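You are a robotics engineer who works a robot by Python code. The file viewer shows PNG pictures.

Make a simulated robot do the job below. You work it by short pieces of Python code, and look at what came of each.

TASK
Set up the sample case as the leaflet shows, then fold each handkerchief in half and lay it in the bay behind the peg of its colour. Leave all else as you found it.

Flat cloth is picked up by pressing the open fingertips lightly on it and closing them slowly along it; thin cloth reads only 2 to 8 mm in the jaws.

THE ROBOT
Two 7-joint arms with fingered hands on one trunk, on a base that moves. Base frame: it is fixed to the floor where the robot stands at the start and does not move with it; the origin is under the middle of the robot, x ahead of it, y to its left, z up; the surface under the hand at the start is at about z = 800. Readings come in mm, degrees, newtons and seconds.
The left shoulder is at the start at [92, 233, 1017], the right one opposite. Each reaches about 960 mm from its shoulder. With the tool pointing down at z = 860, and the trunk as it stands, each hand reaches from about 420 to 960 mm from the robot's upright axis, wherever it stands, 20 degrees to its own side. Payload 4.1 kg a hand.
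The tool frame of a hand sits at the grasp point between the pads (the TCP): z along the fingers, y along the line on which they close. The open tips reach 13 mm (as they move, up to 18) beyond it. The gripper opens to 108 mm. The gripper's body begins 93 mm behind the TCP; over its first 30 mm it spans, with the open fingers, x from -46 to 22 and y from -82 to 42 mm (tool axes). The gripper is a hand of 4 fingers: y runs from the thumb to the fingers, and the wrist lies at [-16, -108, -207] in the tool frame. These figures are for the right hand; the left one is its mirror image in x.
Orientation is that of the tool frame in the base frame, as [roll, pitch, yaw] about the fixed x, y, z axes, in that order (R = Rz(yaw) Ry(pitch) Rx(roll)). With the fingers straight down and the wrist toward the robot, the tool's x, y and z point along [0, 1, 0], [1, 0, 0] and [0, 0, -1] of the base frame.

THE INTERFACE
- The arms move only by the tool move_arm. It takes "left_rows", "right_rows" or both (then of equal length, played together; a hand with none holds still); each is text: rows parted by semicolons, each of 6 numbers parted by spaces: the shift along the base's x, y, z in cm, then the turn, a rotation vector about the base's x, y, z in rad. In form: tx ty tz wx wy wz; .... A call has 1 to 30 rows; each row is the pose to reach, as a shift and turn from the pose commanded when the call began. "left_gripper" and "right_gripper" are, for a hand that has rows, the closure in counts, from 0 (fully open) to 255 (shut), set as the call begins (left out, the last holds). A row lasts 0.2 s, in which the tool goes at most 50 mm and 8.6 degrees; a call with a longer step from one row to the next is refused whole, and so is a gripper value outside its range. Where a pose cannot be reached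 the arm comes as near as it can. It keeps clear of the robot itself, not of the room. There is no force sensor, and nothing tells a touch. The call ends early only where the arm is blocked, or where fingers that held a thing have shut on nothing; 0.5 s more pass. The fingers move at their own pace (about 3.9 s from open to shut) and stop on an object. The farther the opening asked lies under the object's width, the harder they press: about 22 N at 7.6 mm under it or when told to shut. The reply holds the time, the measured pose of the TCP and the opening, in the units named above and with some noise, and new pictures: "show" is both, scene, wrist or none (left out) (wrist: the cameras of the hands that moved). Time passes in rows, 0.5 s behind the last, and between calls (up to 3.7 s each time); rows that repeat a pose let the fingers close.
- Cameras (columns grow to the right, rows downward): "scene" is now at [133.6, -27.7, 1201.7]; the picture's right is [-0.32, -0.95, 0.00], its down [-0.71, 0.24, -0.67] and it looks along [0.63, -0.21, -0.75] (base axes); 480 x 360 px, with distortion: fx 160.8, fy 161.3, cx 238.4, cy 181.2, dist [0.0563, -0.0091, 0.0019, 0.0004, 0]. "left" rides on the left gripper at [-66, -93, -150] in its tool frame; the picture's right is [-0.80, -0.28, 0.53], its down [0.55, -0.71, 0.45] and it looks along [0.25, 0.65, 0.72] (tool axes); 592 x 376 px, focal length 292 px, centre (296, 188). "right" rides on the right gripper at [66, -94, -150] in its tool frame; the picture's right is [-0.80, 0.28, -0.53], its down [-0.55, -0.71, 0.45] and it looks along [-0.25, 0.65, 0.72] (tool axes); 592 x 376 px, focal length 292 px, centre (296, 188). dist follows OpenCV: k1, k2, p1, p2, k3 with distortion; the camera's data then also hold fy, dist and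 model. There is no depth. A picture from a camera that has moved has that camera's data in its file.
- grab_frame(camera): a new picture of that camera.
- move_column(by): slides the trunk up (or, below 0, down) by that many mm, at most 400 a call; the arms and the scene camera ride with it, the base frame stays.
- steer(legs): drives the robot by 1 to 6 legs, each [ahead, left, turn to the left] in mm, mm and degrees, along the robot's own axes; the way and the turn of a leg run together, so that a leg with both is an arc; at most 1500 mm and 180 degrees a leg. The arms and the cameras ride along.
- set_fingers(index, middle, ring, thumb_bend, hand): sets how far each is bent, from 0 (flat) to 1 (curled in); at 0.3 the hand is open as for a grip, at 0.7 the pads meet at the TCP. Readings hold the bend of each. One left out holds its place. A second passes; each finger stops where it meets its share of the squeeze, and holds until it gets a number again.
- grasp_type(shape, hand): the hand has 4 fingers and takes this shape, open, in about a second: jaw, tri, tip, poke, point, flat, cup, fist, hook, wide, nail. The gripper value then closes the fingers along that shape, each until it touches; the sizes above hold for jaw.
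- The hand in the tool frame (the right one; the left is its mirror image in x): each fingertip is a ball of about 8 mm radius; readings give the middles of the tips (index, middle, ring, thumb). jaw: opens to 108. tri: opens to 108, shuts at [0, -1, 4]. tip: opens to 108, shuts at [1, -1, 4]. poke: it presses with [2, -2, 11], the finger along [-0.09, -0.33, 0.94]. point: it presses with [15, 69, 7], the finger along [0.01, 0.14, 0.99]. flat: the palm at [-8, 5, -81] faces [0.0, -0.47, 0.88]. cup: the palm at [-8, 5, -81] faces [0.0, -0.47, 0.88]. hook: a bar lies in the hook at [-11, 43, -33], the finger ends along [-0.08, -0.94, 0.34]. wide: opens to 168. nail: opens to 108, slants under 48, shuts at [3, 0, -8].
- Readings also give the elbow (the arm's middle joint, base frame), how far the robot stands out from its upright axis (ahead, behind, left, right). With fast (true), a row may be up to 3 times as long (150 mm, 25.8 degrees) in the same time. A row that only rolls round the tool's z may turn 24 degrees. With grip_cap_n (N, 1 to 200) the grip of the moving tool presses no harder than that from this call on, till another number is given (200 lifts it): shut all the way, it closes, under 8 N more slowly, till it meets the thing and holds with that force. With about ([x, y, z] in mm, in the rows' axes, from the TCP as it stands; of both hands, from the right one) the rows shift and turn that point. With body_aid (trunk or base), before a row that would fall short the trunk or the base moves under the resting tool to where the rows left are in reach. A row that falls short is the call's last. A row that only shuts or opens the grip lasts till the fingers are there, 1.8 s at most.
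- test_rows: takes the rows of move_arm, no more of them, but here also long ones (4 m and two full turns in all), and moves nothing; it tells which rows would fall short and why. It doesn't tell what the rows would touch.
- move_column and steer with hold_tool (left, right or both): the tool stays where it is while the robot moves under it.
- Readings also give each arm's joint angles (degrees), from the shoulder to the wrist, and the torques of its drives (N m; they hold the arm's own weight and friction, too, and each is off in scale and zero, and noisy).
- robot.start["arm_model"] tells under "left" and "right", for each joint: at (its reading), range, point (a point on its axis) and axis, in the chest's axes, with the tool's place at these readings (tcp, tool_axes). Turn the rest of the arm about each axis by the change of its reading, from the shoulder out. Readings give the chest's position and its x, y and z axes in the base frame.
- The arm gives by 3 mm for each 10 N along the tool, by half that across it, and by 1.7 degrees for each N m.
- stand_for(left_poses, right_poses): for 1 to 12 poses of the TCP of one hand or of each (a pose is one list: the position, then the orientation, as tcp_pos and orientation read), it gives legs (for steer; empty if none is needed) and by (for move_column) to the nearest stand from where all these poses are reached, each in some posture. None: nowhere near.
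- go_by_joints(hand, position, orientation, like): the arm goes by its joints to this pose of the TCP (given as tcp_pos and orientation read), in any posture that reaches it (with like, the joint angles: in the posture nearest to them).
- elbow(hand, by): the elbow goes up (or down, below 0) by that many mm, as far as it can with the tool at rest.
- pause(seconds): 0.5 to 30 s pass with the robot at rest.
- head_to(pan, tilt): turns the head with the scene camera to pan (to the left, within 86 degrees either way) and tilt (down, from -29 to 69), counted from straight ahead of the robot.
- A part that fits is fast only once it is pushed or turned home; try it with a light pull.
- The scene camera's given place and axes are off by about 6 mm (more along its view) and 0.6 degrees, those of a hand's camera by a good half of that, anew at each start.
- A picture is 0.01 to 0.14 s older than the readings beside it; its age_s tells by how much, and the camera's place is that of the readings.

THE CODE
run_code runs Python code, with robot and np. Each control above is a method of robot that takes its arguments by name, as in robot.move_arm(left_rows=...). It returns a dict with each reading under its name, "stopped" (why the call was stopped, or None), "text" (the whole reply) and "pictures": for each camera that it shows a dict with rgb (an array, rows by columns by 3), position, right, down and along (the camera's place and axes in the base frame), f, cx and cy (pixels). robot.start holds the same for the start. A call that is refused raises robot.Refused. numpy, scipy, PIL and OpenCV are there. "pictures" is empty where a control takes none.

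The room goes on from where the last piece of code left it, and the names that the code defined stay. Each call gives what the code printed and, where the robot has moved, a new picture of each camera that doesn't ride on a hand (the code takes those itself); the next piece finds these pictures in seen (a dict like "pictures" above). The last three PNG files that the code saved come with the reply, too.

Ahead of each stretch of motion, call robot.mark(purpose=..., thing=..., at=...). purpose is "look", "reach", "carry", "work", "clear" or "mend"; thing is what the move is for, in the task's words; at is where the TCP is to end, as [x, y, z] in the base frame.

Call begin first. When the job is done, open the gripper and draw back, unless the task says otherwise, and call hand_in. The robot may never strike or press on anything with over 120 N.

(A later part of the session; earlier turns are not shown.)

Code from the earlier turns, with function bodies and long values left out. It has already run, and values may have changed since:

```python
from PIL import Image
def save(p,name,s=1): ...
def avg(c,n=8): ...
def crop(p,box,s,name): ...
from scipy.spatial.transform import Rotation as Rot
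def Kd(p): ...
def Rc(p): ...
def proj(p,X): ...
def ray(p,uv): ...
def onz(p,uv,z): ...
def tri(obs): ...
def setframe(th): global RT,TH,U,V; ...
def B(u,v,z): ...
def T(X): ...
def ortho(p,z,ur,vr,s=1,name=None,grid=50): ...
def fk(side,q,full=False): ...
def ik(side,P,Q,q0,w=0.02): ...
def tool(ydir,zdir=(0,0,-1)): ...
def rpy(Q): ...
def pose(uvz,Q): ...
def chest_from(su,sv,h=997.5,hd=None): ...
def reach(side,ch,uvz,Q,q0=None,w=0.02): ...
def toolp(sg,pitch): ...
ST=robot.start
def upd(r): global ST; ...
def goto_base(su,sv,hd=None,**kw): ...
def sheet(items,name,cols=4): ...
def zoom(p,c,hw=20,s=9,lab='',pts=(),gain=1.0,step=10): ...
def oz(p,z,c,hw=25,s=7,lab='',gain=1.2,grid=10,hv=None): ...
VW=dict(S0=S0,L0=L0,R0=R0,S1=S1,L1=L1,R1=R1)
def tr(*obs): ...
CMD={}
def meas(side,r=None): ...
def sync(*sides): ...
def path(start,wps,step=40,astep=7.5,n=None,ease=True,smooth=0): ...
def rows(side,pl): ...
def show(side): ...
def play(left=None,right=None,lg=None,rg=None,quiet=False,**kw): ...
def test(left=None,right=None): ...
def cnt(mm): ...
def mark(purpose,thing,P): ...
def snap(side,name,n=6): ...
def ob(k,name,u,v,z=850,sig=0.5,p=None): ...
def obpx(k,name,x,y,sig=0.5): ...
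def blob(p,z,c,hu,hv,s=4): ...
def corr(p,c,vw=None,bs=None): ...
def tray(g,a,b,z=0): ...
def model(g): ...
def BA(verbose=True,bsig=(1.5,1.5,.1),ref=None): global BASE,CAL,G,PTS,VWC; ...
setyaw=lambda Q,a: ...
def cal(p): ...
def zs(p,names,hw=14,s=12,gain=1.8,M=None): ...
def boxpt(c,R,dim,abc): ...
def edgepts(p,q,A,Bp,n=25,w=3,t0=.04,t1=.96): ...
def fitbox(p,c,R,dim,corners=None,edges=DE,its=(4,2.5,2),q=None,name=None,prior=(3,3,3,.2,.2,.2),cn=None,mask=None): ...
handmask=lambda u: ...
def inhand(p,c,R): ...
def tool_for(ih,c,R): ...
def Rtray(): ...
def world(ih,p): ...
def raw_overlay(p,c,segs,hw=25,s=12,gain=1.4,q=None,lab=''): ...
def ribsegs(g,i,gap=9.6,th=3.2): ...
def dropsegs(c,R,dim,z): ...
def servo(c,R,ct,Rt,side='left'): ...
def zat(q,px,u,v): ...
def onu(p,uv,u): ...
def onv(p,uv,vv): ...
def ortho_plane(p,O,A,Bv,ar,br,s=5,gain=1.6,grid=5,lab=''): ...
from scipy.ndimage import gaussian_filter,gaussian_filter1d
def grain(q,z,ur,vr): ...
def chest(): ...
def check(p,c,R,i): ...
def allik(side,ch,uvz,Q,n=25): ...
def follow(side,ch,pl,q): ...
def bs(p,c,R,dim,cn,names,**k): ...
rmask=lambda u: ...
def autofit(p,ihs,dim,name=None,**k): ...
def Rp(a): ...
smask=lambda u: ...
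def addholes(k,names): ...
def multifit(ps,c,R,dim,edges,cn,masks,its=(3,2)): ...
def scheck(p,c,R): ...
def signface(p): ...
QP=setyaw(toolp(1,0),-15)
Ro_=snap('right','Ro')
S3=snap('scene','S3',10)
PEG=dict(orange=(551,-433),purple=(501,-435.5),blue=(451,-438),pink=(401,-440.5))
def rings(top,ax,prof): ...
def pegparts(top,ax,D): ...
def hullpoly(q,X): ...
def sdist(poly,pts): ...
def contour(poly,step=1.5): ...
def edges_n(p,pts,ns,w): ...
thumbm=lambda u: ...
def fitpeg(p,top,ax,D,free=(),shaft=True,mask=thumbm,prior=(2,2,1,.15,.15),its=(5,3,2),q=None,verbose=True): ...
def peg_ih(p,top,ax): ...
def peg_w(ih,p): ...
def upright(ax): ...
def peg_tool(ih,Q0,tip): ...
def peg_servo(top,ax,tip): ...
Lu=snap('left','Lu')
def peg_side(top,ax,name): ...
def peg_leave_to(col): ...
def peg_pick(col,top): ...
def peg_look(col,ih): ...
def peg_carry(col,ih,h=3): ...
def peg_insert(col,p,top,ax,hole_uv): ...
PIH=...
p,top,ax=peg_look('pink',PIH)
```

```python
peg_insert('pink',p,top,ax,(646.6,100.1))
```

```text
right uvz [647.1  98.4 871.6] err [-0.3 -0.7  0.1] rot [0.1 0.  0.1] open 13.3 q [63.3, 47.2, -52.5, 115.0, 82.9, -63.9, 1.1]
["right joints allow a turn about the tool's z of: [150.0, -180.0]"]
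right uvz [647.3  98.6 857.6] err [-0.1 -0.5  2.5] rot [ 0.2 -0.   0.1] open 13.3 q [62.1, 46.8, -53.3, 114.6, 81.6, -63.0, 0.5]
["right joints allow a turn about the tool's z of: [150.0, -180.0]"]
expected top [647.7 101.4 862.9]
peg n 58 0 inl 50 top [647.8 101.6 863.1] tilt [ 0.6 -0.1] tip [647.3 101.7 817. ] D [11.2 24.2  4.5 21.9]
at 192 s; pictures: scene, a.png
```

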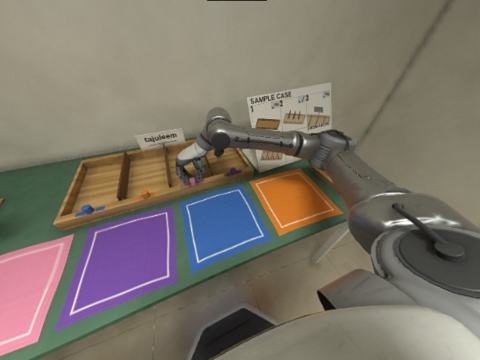

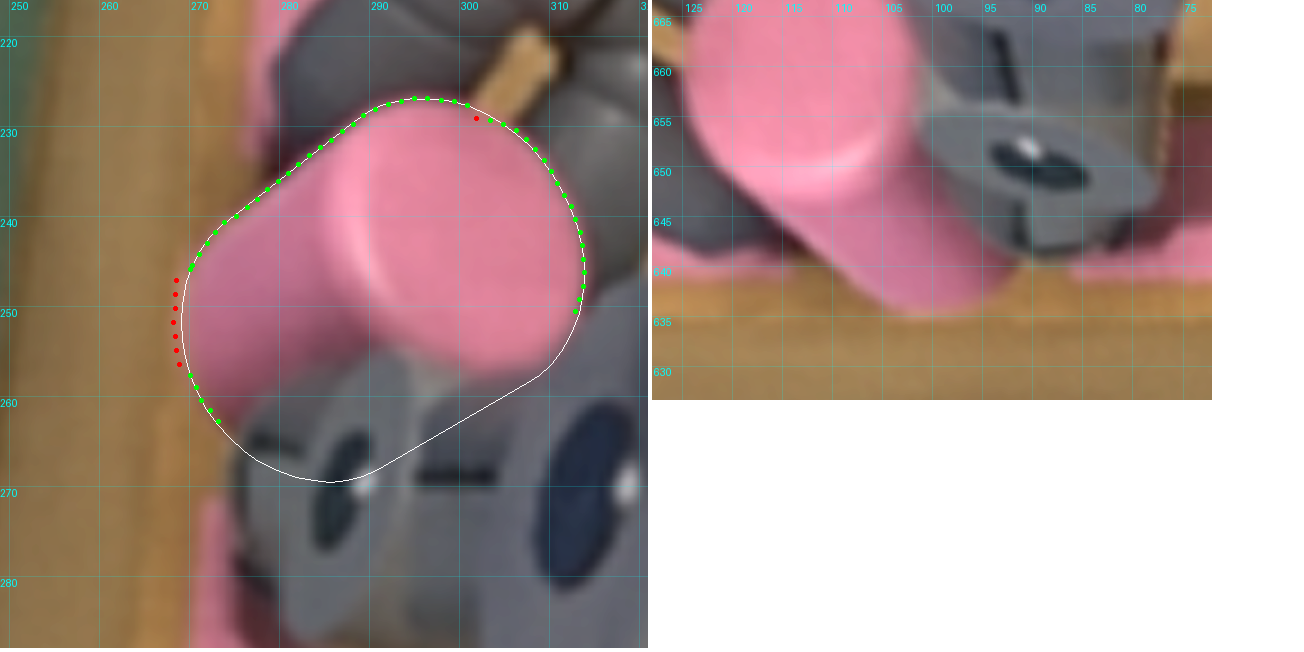

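```python
QL=toolp(-1,0); QR=toolp(1,0)
ql0=np.array([55,60,-42,105,95,-66,-45.]); qr0=np.array([60,55,-50,110,90,-63,-5.])
for h in(1077,):
  for du in(380,420,460,560,600,640,720,760):
    for z in(815,1000):
        out=[]
        for dv in(-150,0,150):
            q,e=reach('left',chest_from(0,0,h),(du,dv,z),QL,ql0); out.append(f'{e:3.0f} j2{q[1]:4.0f} el{q[3]:4.0f} j6{q[5]:4.0f} |')
        print(h,du,z,*out)
q3=cal(S3)
ortho(q3,803,(330,660),(-400,500),1.7,'a.png',50)
sheet([oz(cal(Ro_),803,(490,-240),140,2.6,grid=20,gain=1.1),oz(cal(Lu),803,(490,320),140,2.6,grid=20,gain=1.1)],'b.png',2)
```

```text
1077 380 815   0 j2  16 el 129 j6 -82 |   3 j2  10 el 143 j6-114 |  26 j2  26 el 143 j6-114 |
1077 380 1000   0 j2  24 el 130 j6 -77 |   4 j2  17 el 143 j6-114 |  16 j2  36 el 143 j6-114 |
1077 420 815   0 j2  18 el 124 j6 -78 |   0 j2  41 el 139 j6 -75 |   0 j2  66 el 143 j6 -65 |
1077 420 1000   0 j2  26 el 125 j6 -76 |   0 j2  50 el 138 j6 -71 |   0 j2  76 el 140 j6 -68 |
1077 460 815   0 j2  20 el 118 j6 -75 |   0 j2  41 el 132 j6 -72 |   0 j2  65 el 136 j6 -63 |
1077 460 1000   0 j2  27 el 118 j6 -74 |   0 j2  49 el 131 j6 -72 |   0 j2  72 el 133 j6 -71 |
1077 560 815   0 j2  20 el 100 j6 -68 |   0 j2  40 el 113 j6 -68 |   0 j2  58 el 117 j6 -67 |
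1077 560 1000   0 j2  26 el 100 j6 -73 |   0 j2  45 el 112 j6 -75 |   0 j2  63 el 114 j6 -78 |
1077 600 815   0 j2  19 el  91 j6 -66 |   0 j2  38 el 105 j6 -68 |   0 j2  55 el 108 j6 -69 |
1077 600 1000   0 j2  24 el  91 j6 -74 |   0 j2  43 el 103 j6 -76 |   0 j2  59 el 106 j6 -81 |
1077 640 815   0 j2  17 el  81 j6 -66 |   0 j2  36 el  95 j6 -68 |   0 j2  51 el  98 j6 -72 |
1077 640 1000   0 j2  21 el  80 j6 -75 |   0 j2  39 el  94 j6 -78 |   0 j2  54 el  96 j6 -83 |
1077 720 815   0 j2   9 el  52 j6 -68 |   0 j2  28 el  72 j6 -71 |   0 j2  41 el  76 j6 -77 |
1077 720 1000   0 j2  12 el  50 j6 -79 |   0 j2  31 el  70 j6 -83 |   0 j2  45 el  74 j6 -89 |
1077 760 815   7 j2  -2 el  21 j6 -70 |   0 j2  22 el  55 j6 -74 |   0 j2  35 el  60 j6 -80 |
1077 760 1000  10 j2   2 el  21 j6 -82 |   0 j2  25 el  53 j6 -86 |   0 j2  38 el  58 j6 -92 |
at 192 s; pictures: a.png, b.png
```

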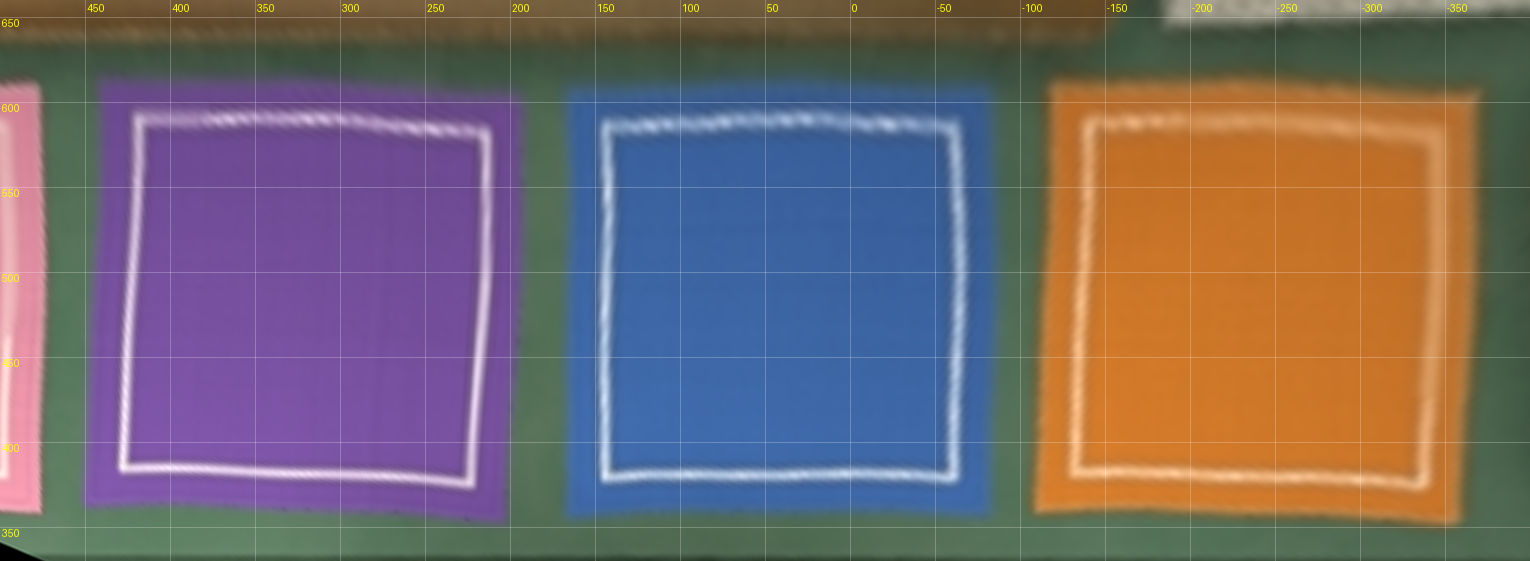

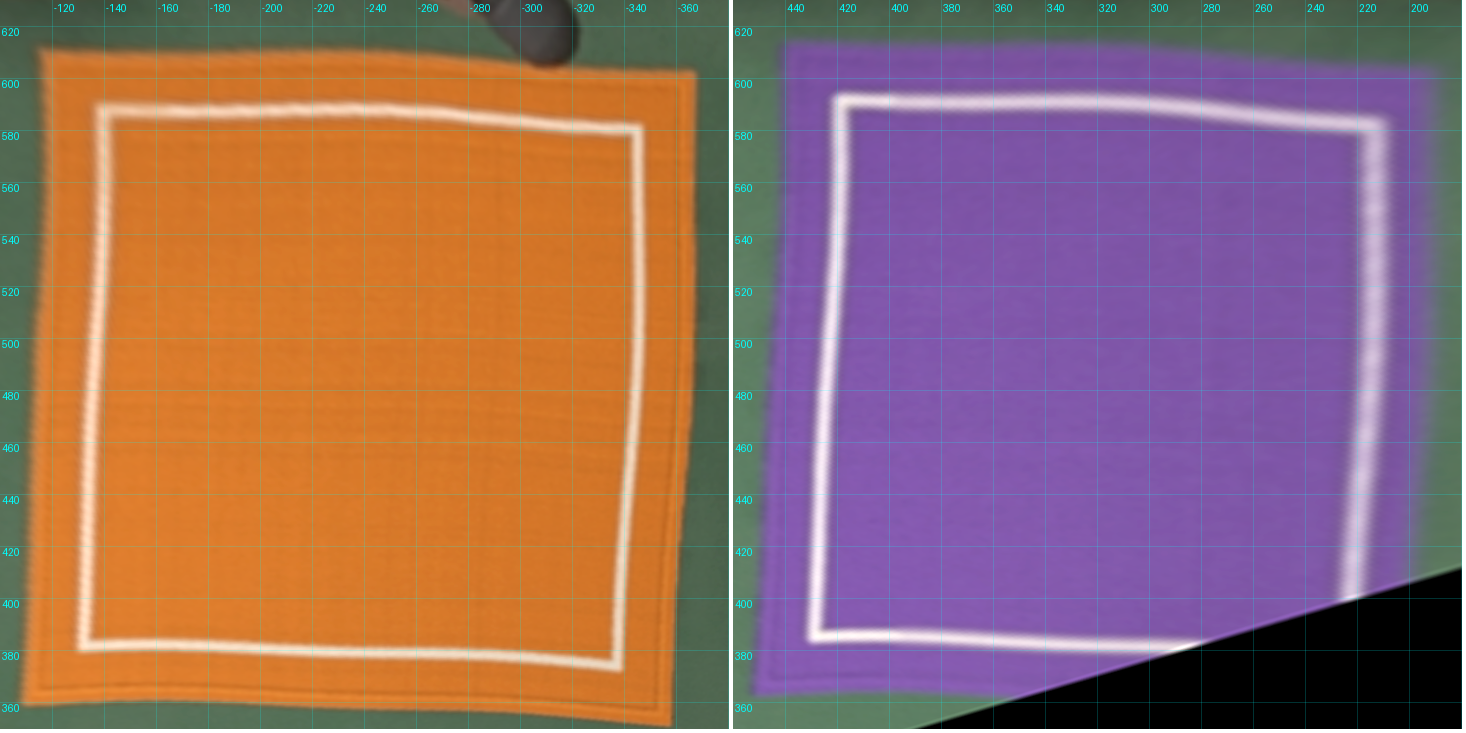

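```python
CL=dict(blue=(484,41,0.0),purple=(484,322,-2.0),orange=(482,-238,-2.0))
P,Q=CMD['right']
mark('clear','pink peg',P+[0,0,80])
play(right=[(P+[0,0,1],Q)]*2,rg=cnt(50),grip_cap_n=7)
play(right=[(P+[0,0,12],Q)]+path((P+[0,0,12],Q),[(P+B(-5,-5,55),Q),(B(590,40,935),QR)],step=40,smooth=.6))
SEP=72
def cloth_poses(c,z,pitch=0,roll=(0,0),sep=SEP):
    u,v,yw=c; d=np.array([np.cos(np.radians(yw)),np.sin(np.radians(yw))])
    Rl=lambda a:Rot.from_rotvec(U*np.radians(a)).as_matrix()
    return (B(*(np.array([u,v])+sep*d),z),setyaw(Rl(roll[0])@toolp(-1,pitch),yw)),(B(*(np.array([u,v])-sep*d),z),setyaw(Rl(roll[1])@toolp(1,pitch),yw))
mark('reach','blue handkerchief',cloth_poses(CL['blue'],814)[0][0])
goto_base(-15,110); sync()
tl,tr_=cloth_poses(CL['blue'],865)
pr=path(CMD['right'],[(tr_[0]+[0,0,25],tr_[1]),tr_],n=9,smooth=.5)
pl=path(CMD['left'],[(tl[0]+B(0,120,65),tl[1]),tl],step=42,smooth=.9)
n=max(len(pl),len(pr)); pl+=[pl[-1]]*(n-len(pl)); pr+=[pr[-1]]*(n-len(pr)); print(n); test(left=pl,right=pr)
```

```text
right uvz [647.5  98.8 855.9] err [ 0.1 -0.3 -0.2] rot [0.1 0.1 0.1] open 18.0 q [62.0, 46.7, -53.4, 114.6, 81.5, -63.0, 0.5]
["right joints allow a turn about the tool's z of: [150.0, -180.0]"]
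right uvz [590.   40.  935.7] err [-0.  -0.   0.7] rot [ 0.1 -0.3  0. ] open 47.1 q [64.9, 57.0, -44.2, 122.9, 100.9, -71.2, -13.2]
["right joints allow a turn about the tool's z of: [160.0, -170.0]"]
base [-15.2 113.5] -21.0
16
every row is in reach
left fingertips at the last pose, as now bent (base frame): [[519.0, -176.0, 862.0], [535.0, -182.0, 862.0], [552.0, -188.0, 866.0], [540.0, -144.0, 863.0]]
right fingertips at the last pose, as now bent (base frame): [[402.0, -75.0, 860.0], [420.0, -82.0, 861.0], [436.0, -88.0, 865.0], [390.0, -141.0, 862.0]]
at 196 s; pictures: scene
```

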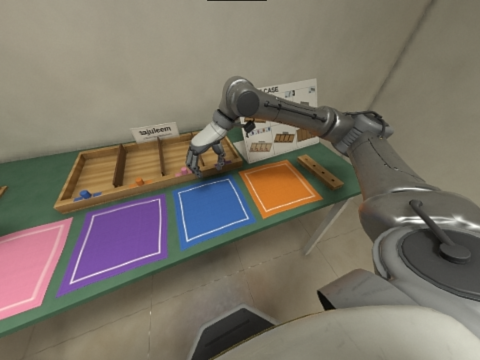

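```python
play(left=pl,right=pr,lg=cnt(50),rg=cnt(50),grip_cap_n=7)
upd(robot.head_to(pan=0,tilt=45))
def look3(tag,s=2):
    a=snap('left','L'+tag,4); b=snap('right','R'+tag,4); c=snap('scene','S'+tag,8)
    save(a,'a.png',s); save(b,'b.png',s); return a,b,c
a,b,c=look3('c0')
sheet([oz(cal(x),803,(484,41),140,2,grid=20,gain=1.2) for x in(a,b,c)],'c.png',3); print(ST['left_fingertips'],ST['right_fingertips'])
```

```text
left uvz [554.8  38.7 866. ] err [-1.2 -2.3  1. ] rot [ 0.1 -0.2 -0.1] open 49.3 q [68.7, 32.5, -55.1, 107.7, 83.1, -68.8, -7.5]
right uvz [411.   40.9 865.6] err [-1.  -0.1  0.6] rot [ 0.1 -0.  -0.2] open 47.1 q [55.4, 57.6, -49.6, 142.9, 83.9, -65.6, 2.1]
["left joints allow a turn about the tool's z of: [160.0, -70.0]", "right joints allow a turn about the tool's z of: [0.0, -90.0]"]
[[-7.6, 31.7, 4.2], [9.0, 32.3, 4.1], [27.3, 33.2, -0.7], [2.8, -32.9, 3.8]] [[8.5, 33.4, 4.7], [-9.5, 32.8, 4.3], [-28.0, 32.8, 0.5], [-3.5, -33.0, 3.6]]
at 202 s; pictures: scene, a.png, b.png, c.png
```

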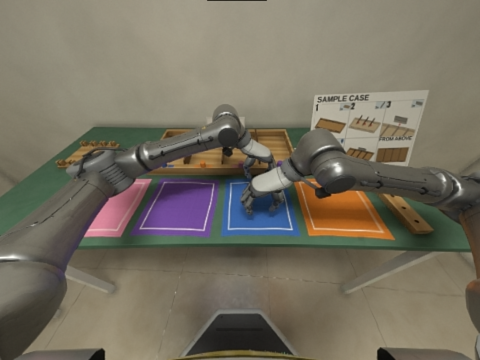

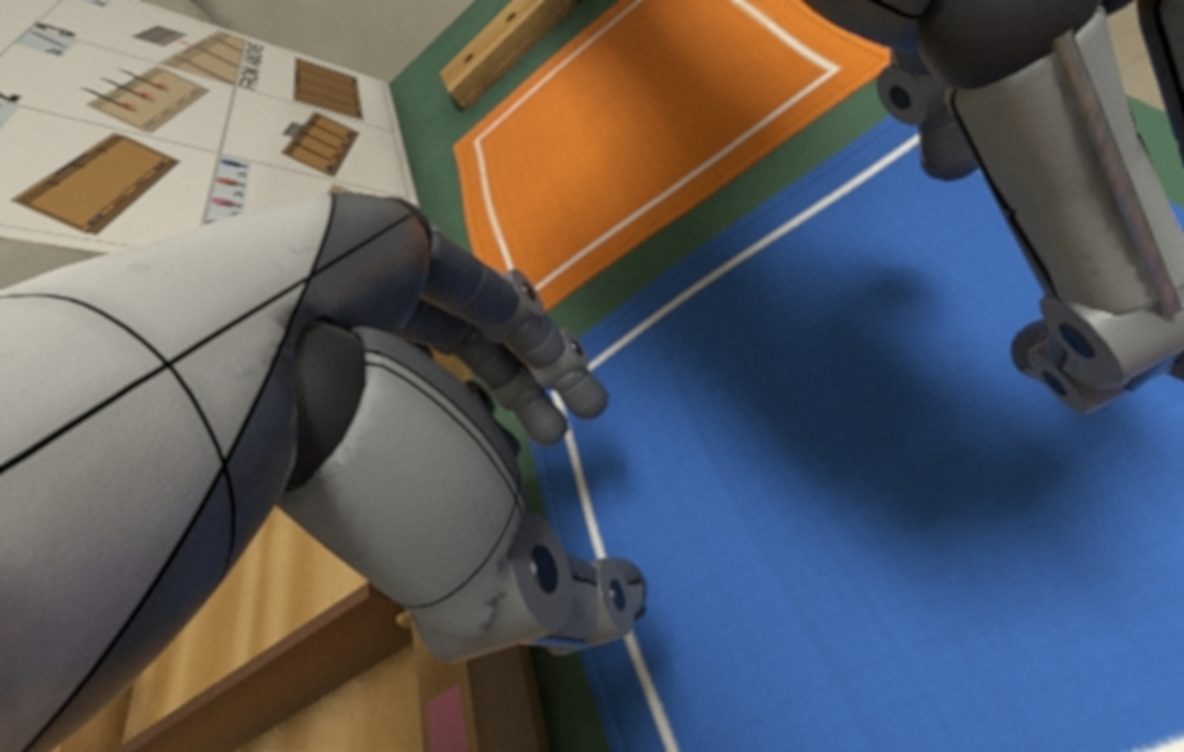

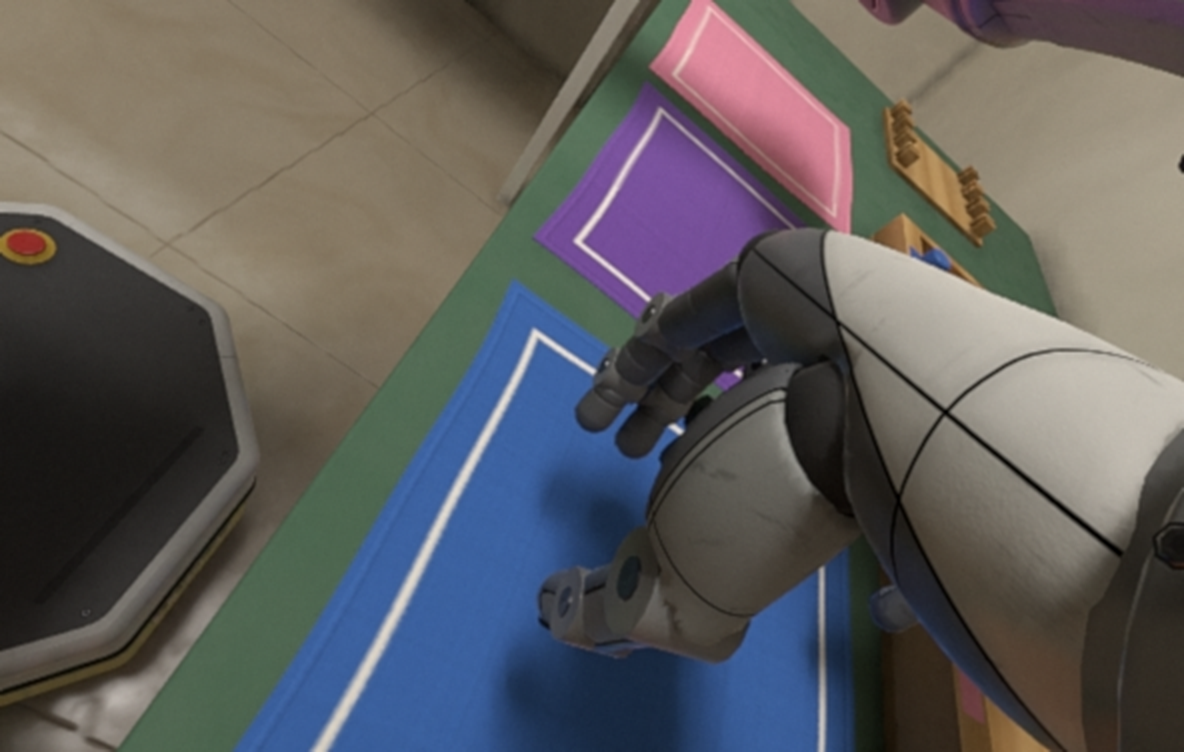

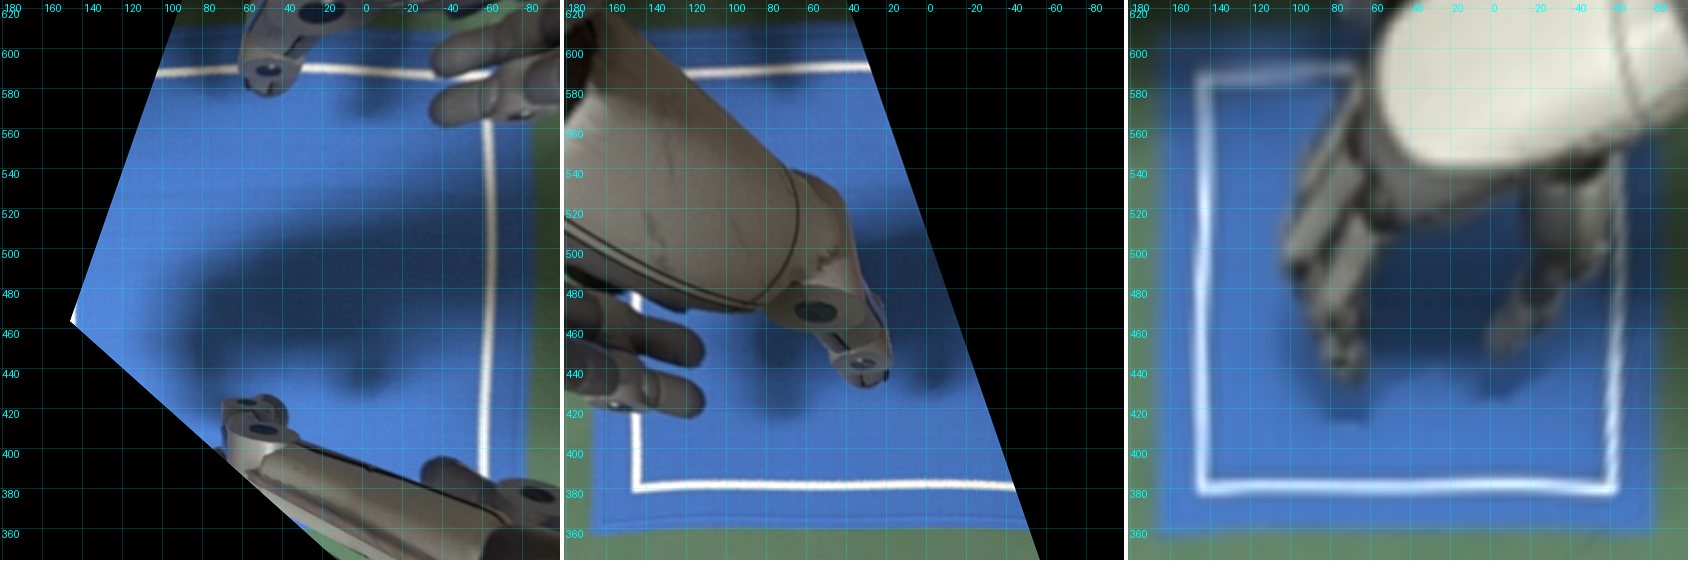

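```python
def goal(side,P,Q=None):
    e=meas(side)[0]-CMD[side][0]; return (P-e,CMD[side][1] if Q is None else Q)
tl,tr_=cloth_poses((484,42,0),815)
gl=goal('left',tl[0]); gr=goal('right',tr_[0]+B(2,0,0))
pl=path(CMD['left'],[gl],n=4); pr=path(CMD['right'],[gr],n=4); test(left=pl,right=pr)
play(left=pl,right=pr)
print(ST['left_joint torques'],ST['right_joint torques'])
```

```text
every row is in reach
left fingertips at the last pose, as now bent (base frame): [[516.0, -186.0, 811.0], [531.0, -193.0, 811.0], [549.0, -200.0, 815.0], [549.0, -129.0, 812.0]]
right fingertips at the last pose, as now bent (base frame): [[405.0, -75.0, 810.0], [423.0, -82.0, 811.0], [440.0, -88.0, 815.0], [393.0, -141.0, 812.0]]
left uvz [556.3  42.2 814.8] err [-0.8 -2.   0.8] rot [ 0.1 -0.2  0. ] open 49.3 q [64.4, 31.7, -57.8, 106.4, 79.3, -66.0, -10.1]
right uvz [414.   42.6 814.7] err [-1.   0.6  0.3] rot [ 0.1 -0.  -0.2] open 47.1 q [50.1, 55.5, -54.0, 140.9, 76.3, -63.9, -0.7]
["left joints allow a turn about the tool's z of: [160.0, -70.0]", "right joints allow a turn about the tool's z of: [10.0, -90.0]"]
[23.21, 5.49, 7.66, 2.85, -0.47, 0.99, 0.02] [17.29, 8.21, 7.91, 1.17, -0.87, 0.68, 0.11]
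at 203 s; pictures: scene
```

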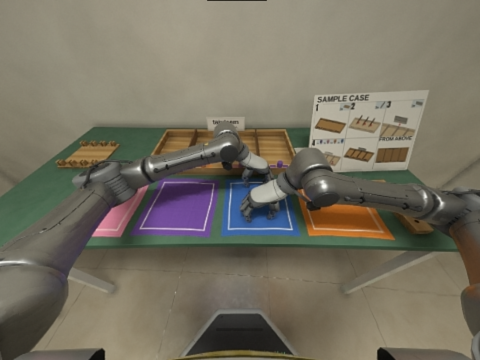

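```python
def both(dl,dr=None,n=1,**k):
    dr=dl if dr is None else dr
    return play(left=path(CMD['left'],[(CMD['left'][0]+B(*dl),CMD['left'][1])],n=n),right=path(CMD['right'],[(CMD['right'][0]+B(*dr),CMD['right'][1])],n=n),**k)
both((0,0,-3))
print(ST['left_joint torques'],ST['right_joint torques'],ST['left_fingertips'],ST['right_fingertips'])
a,b,c=look3('c1')
```

```text
left uvz [556.2  42.5 812.8] err [-1.  -1.6  1.8] rot [-0.1 -0.3 -0. ] open 50.2 q [64.1, 31.7, -57.8, 106.4, 79.2, -65.7, -10.3]
right uvz [414.   42.5 813.2] err [-1.   0.5  1.8] rot [ 0.3 -0.1 -0.2] open 50.5 q [49.8, 55.5, -54.0, 140.8, 76.0, -63.7, -1.0]
["left joints allow a turn about the tool's z of: [160.0, -70.0]", "right joints allow a turn about the tool's z of: [10.0, -90.0]"]
[20.87, 6.64, 6.58, 2.63, -0.29, 0.22, -0.03] [16.01, 8.52, 6.63, 0.38, -0.71, 0.39, -0.01] [[-9.0, 31.7, 4.0], [9.0, 32.3, 4.1], [27.3, 33.2, -0.7], [2.8, -32.9, 3.8]] [[9.2, 32.9, 3.9], [-9.5, 32.8, 4.3], [-28.0, 32.8, 0.5], [-3.9, -34.5, 2.4]]
at 204 s; pictures: scene, a.png, b.png
```

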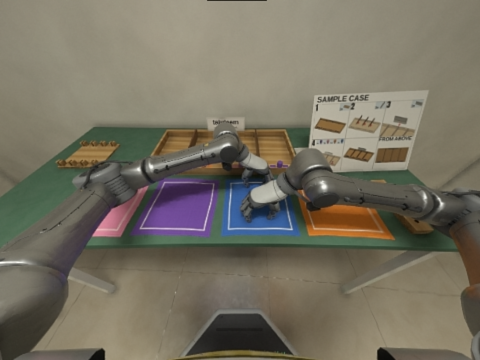

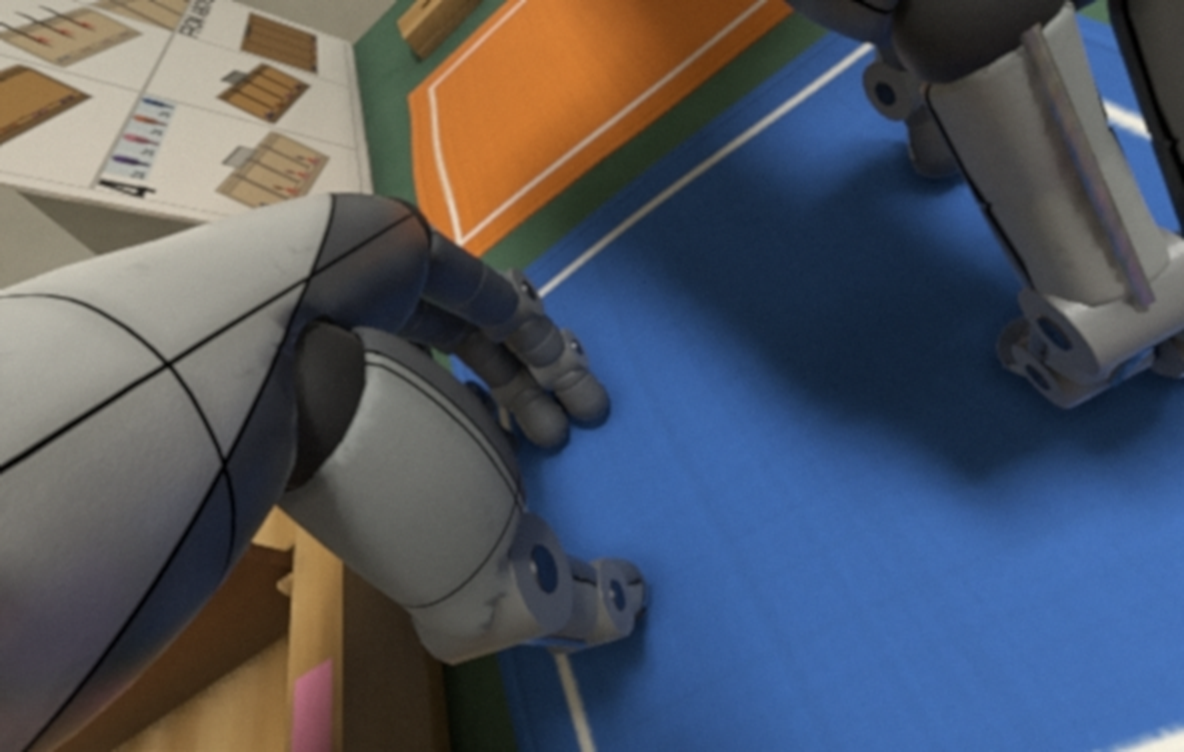

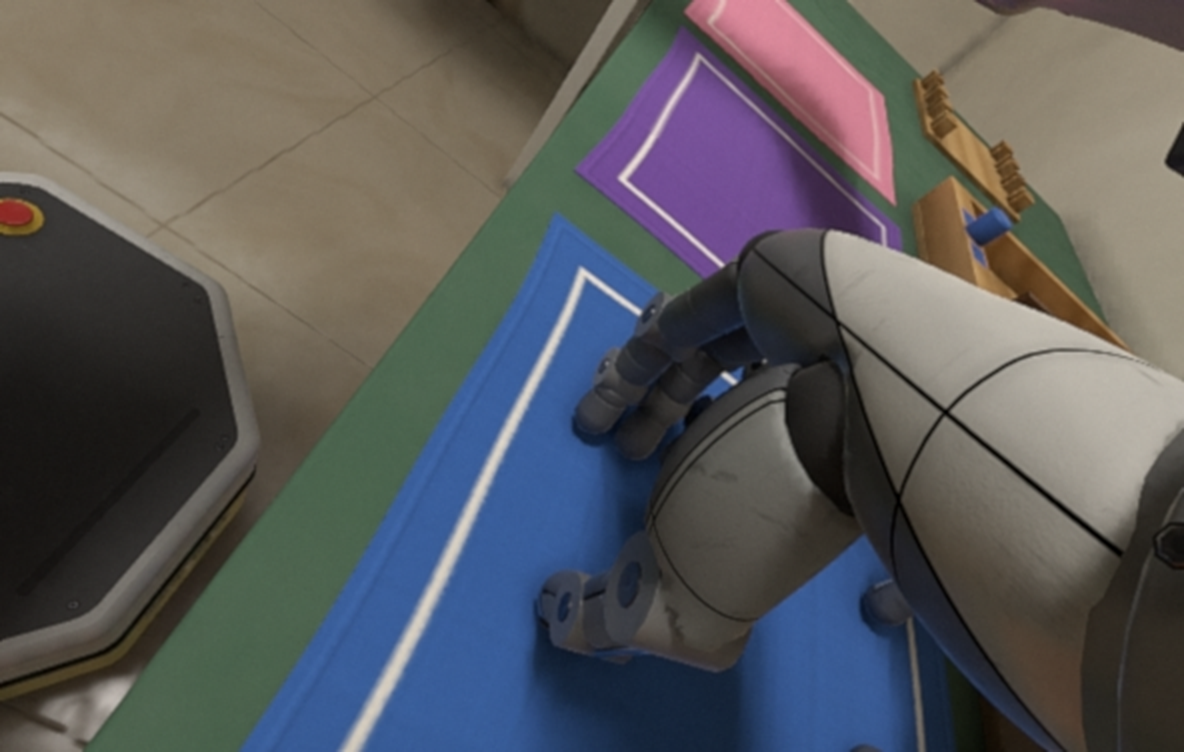

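```python
mark('work','blue handkerchief',CMD['left'][0]+[0,0,180])
both((0,0,-1.2),(0,0,-0.6),n=2,lg=255,rg=255,grip_cap_n=7)
while max(ST['left_opening'],ST['right_opening'])>9 and ST['time_s']<215:
    o=(ST['left_opening'],ST['right_opening']); both((0,0,0))
    if abs(o[0]-ST['left_opening'])+abs(o[1]-ST['right_opening'])<2: break
print(ST['left_fingertips'],ST['right_fingertips'])
a,b,c=look3('c2'); crop(c,(200,130,330,250),8,'c.png')
```

```text
left uvz [556.4  43.7 812.7] err [-0.8 -0.5  2.9] rot [ 0.1 -0.3  0. ] open 0.0 q [64.2, 31.7, -57.9, 106.3, 79.2, -65.9, -10.4]
right uvz [414.1  41.6 812.9] err [-0.9 -0.4  2.1] rot [-0.  -0.2 -0.2] open 0.0 q [49.9, 55.6, -54.1, 140.8, 76.0, -63.9, -0.9]
["left joints allow a turn about the tool's z of: [160.0, -70.0]", "right joints allow a turn about the tool's z of: [10.0, -90.0]"]
[[-7.8, 20.9, 4.4], [9.3, -0.3, 4.0], [28.1, 6.4, -0.6], [-2.2, -2.5, 2.2]] [[8.4, -1.3, 3.7], [-9.7, 2.0, 3.1], [-27.8, -0.4, -0.6], [1.2, -10.6, 3.0]]
at 208 s; pictures: scene, a.png, b.png, c.png
```

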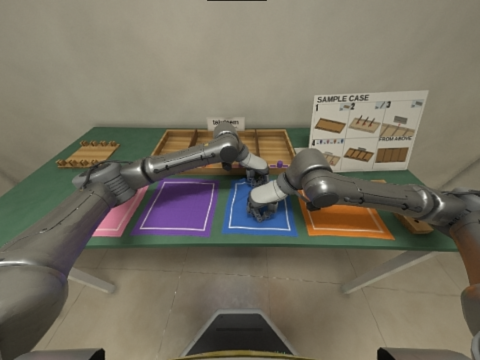

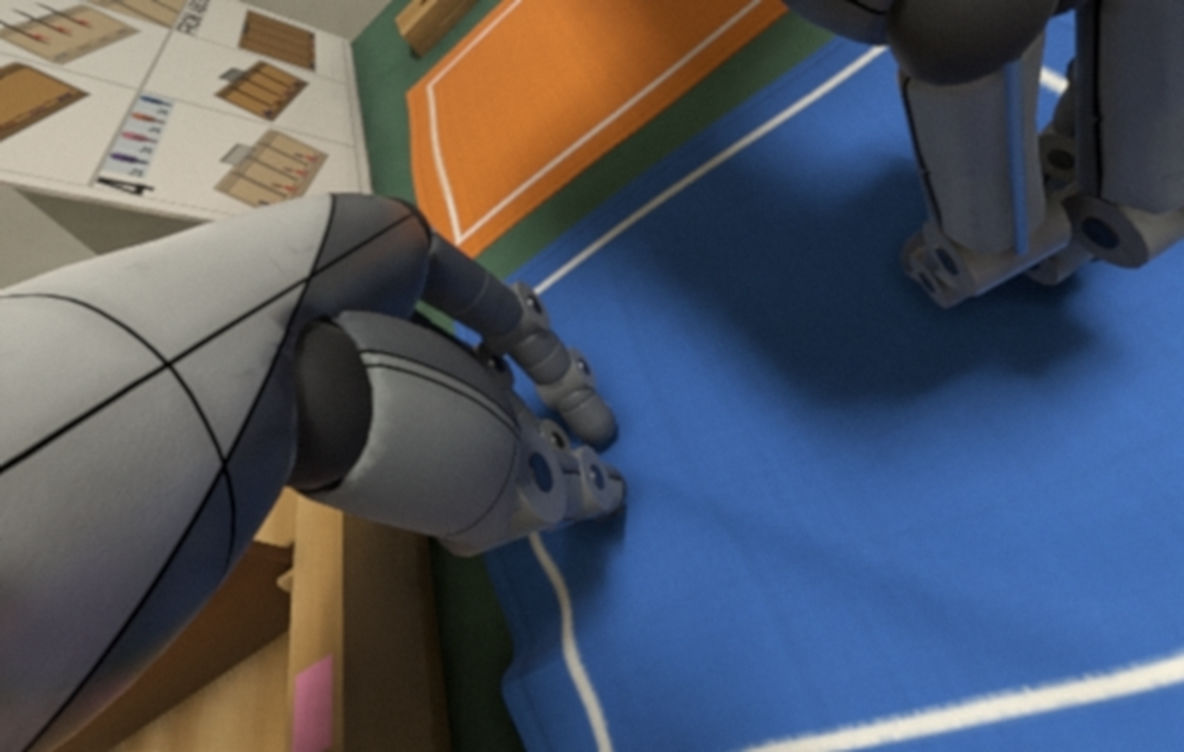

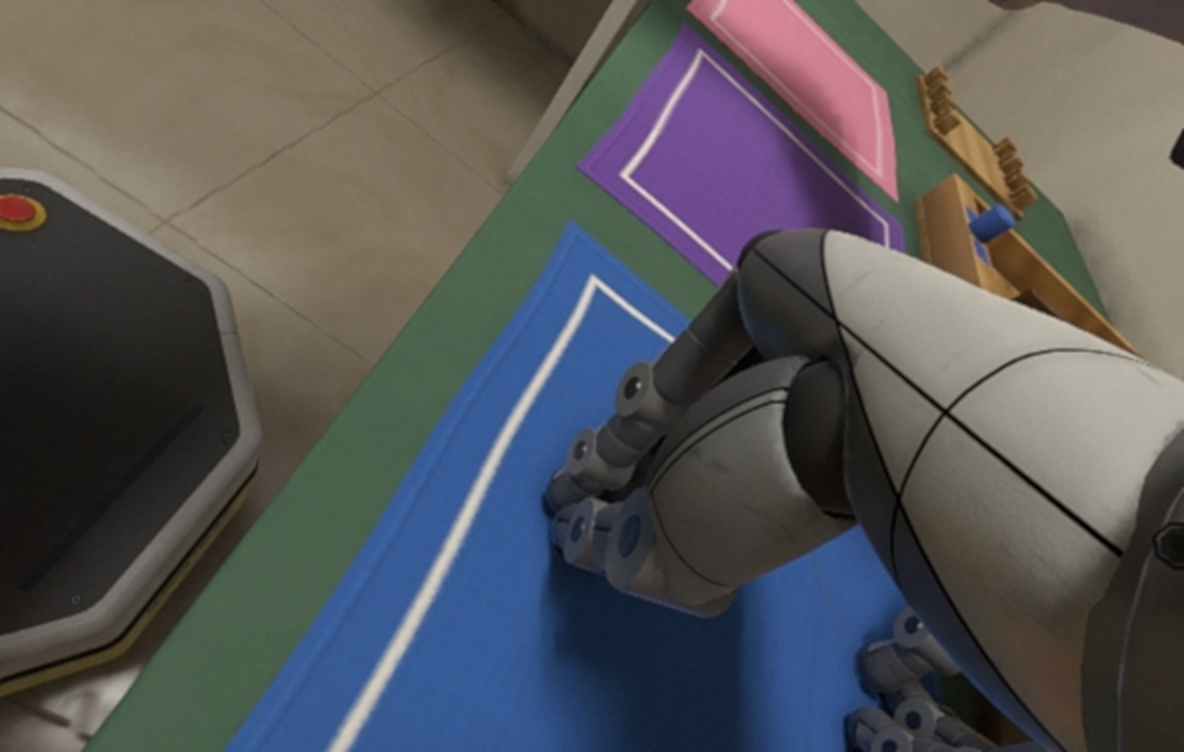

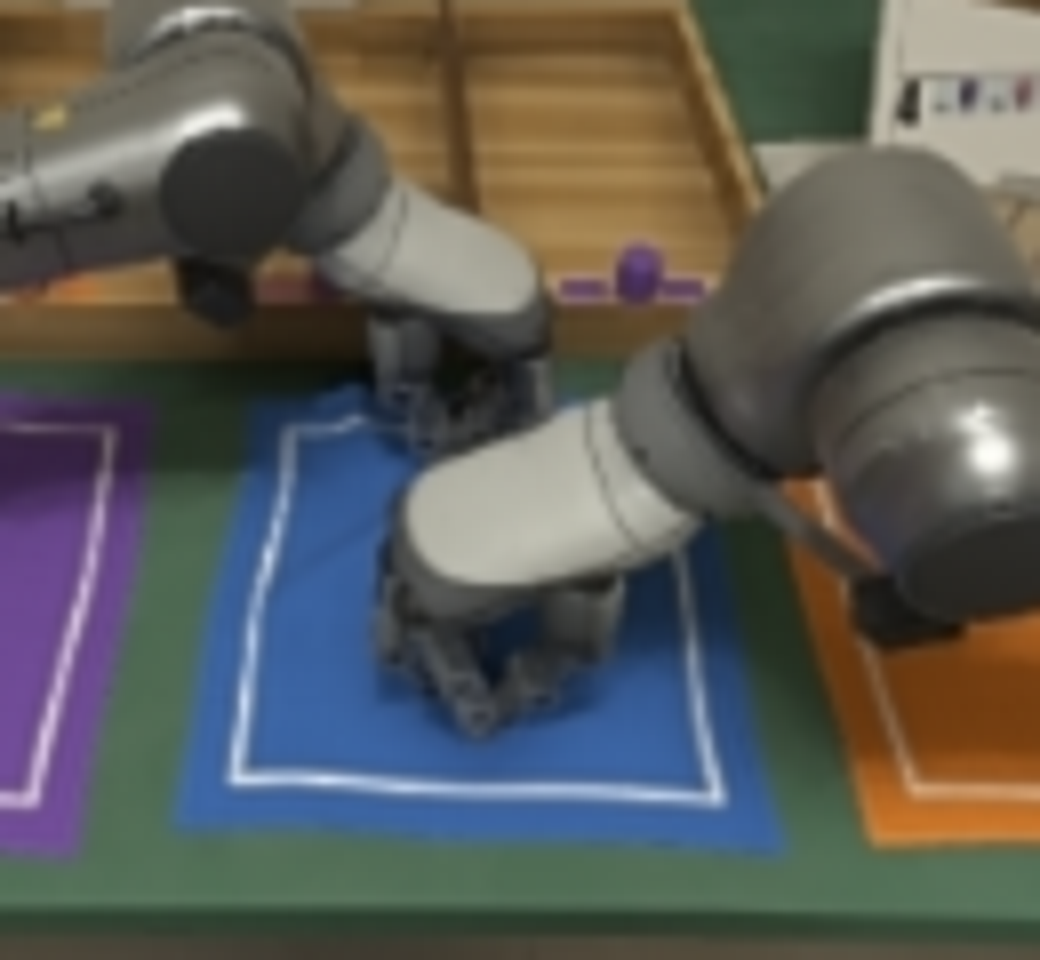

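```python
both((0,0,28),n=4)
print(ST['left_fingertips'],ST['right_fingertips'])
a,b,c=look3('c3'); crop(c,(200,130,330,250),8,'c.png')
```

```text
left uvz [556.2  43.5 838.5] err [-1.  -0.7  0.7] rot [ 0.1 -0.3 -0.1] open 3.4 q [66.1, 32.4, -56.3, 107.3, 81.2, -67.4, -9.1]
right uvz [413.9  41.9 839.4] err [-1.1 -0.1  0.6] rot [ 0.1 -0.  -0.2] open 0.0 q [52.7, 56.5, -51.9, 141.8, 79.9, -64.7, 0.6]
["left joints allow a turn about the tool's z of: [160.0, -70.0]", "right joints allow a turn about the tool's z of: [10.0, -90.0]"]
[[-8.9, 23.8, 3.3], [9.7, 0.6, 2.8], [28.1, 6.4, -0.6], [-3.3, 1.3, 1.1]] [[7.4, 0.1, 4.5], [-10.8, 1.9, 4.0], [-28.1, 3.8, 0.1], [1.0, -9.9, 2.9]]
at 210 s; pictures: scene, a.png, b.png, c.png
```

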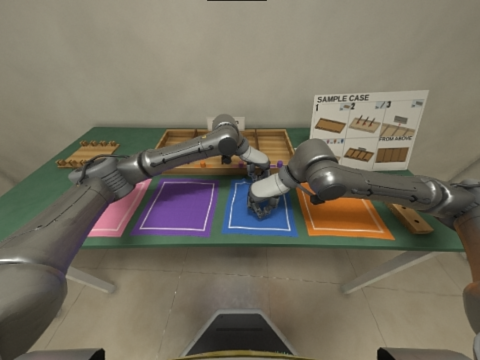

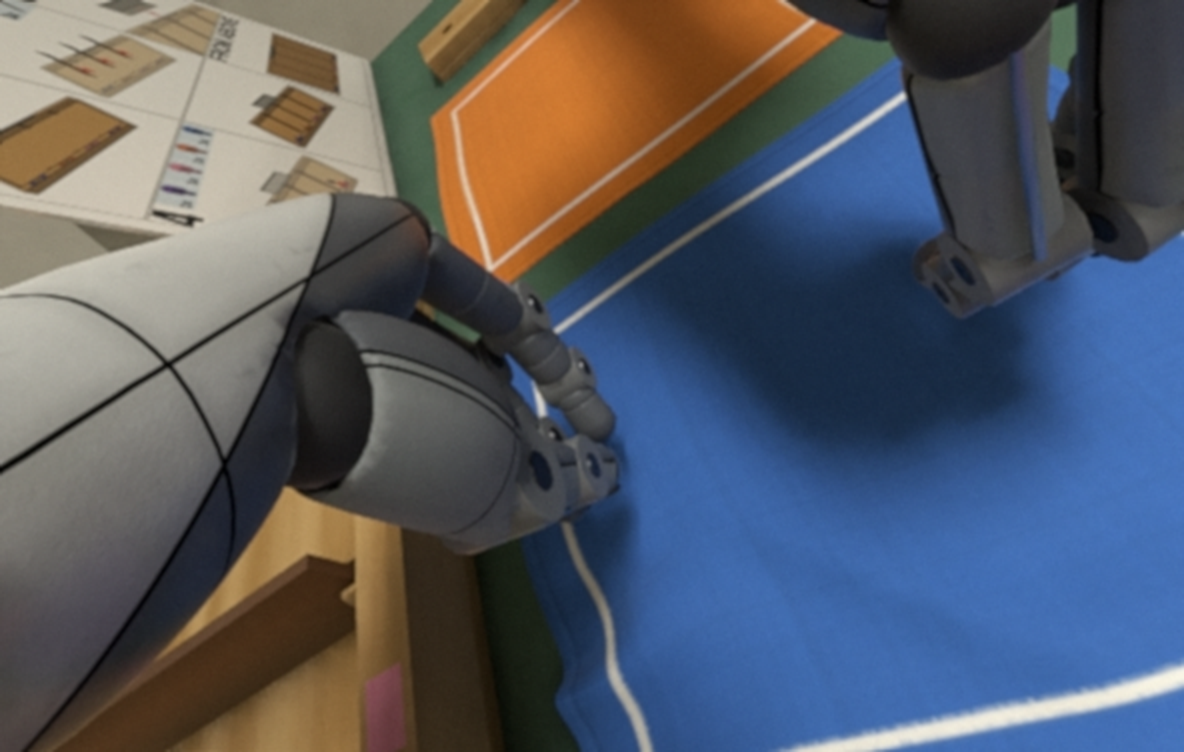

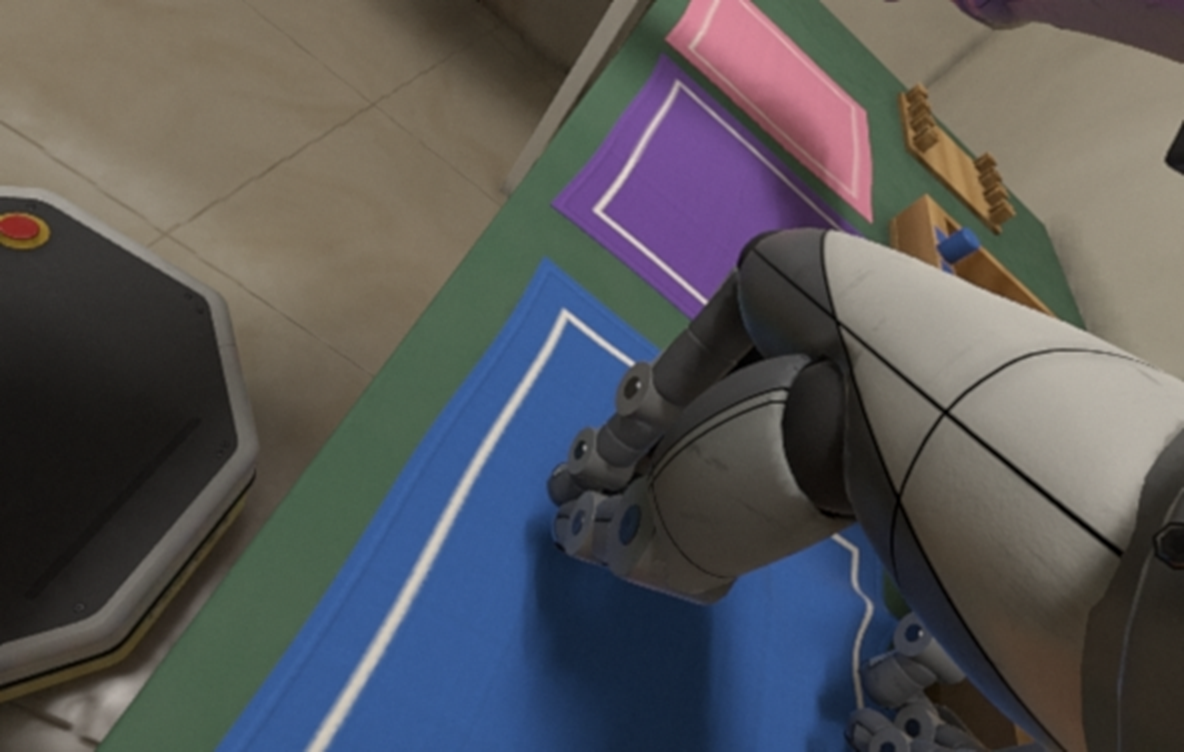

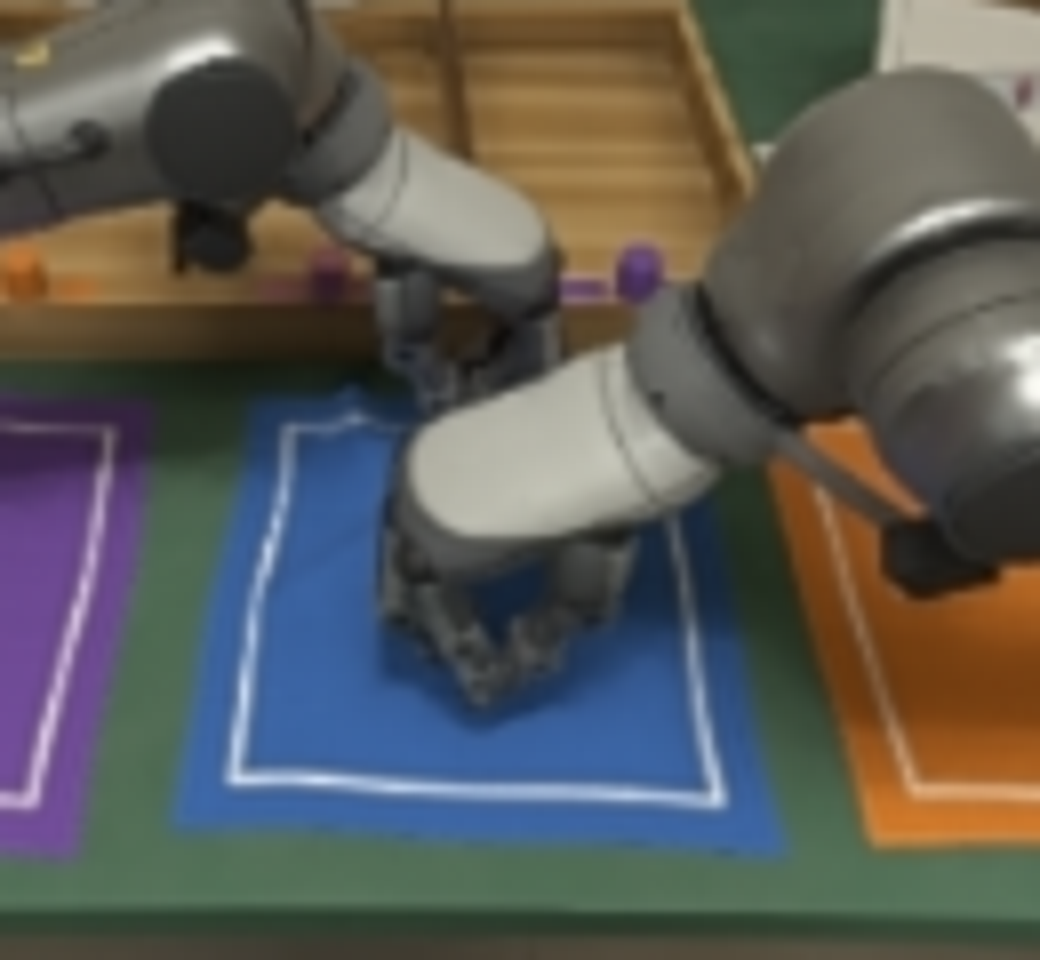

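```python
sheet([oz(cal(VW[k]),803,(484,41),140,2.6,k,grid=20,gain=1.5) for k in('Lc1','Lc2','Rc1','Rc2')],'a.png',2)
sheet([oz(cal(VW[k]),803,(484,41),140,2.6,k,grid=20,gain=1.3) for k in('Sc0','Sc3','Lc3','Rc3')],'b.png',2)
def flow(k1,k2):
    A,Bq=[ortho(cal(VW[k]),803,(344,624),(-99,181),2).astype(float)[...,2] for k in(k1,k2)]
    hp=lambda x:gaussian_filter(x,.8)-gaussian_filter(x,5)
    return np.clip(128+40*np.c_[hp(A),hp(Bq)],0,255).astype(np.uint8)
Image.fromarray(np.r_[flow('Lc1','Lc2'),flow('Rc1','Rc2')]).save('c.png')
```

```text
at 210 s; pictures: a.png, b.png, c.png
```

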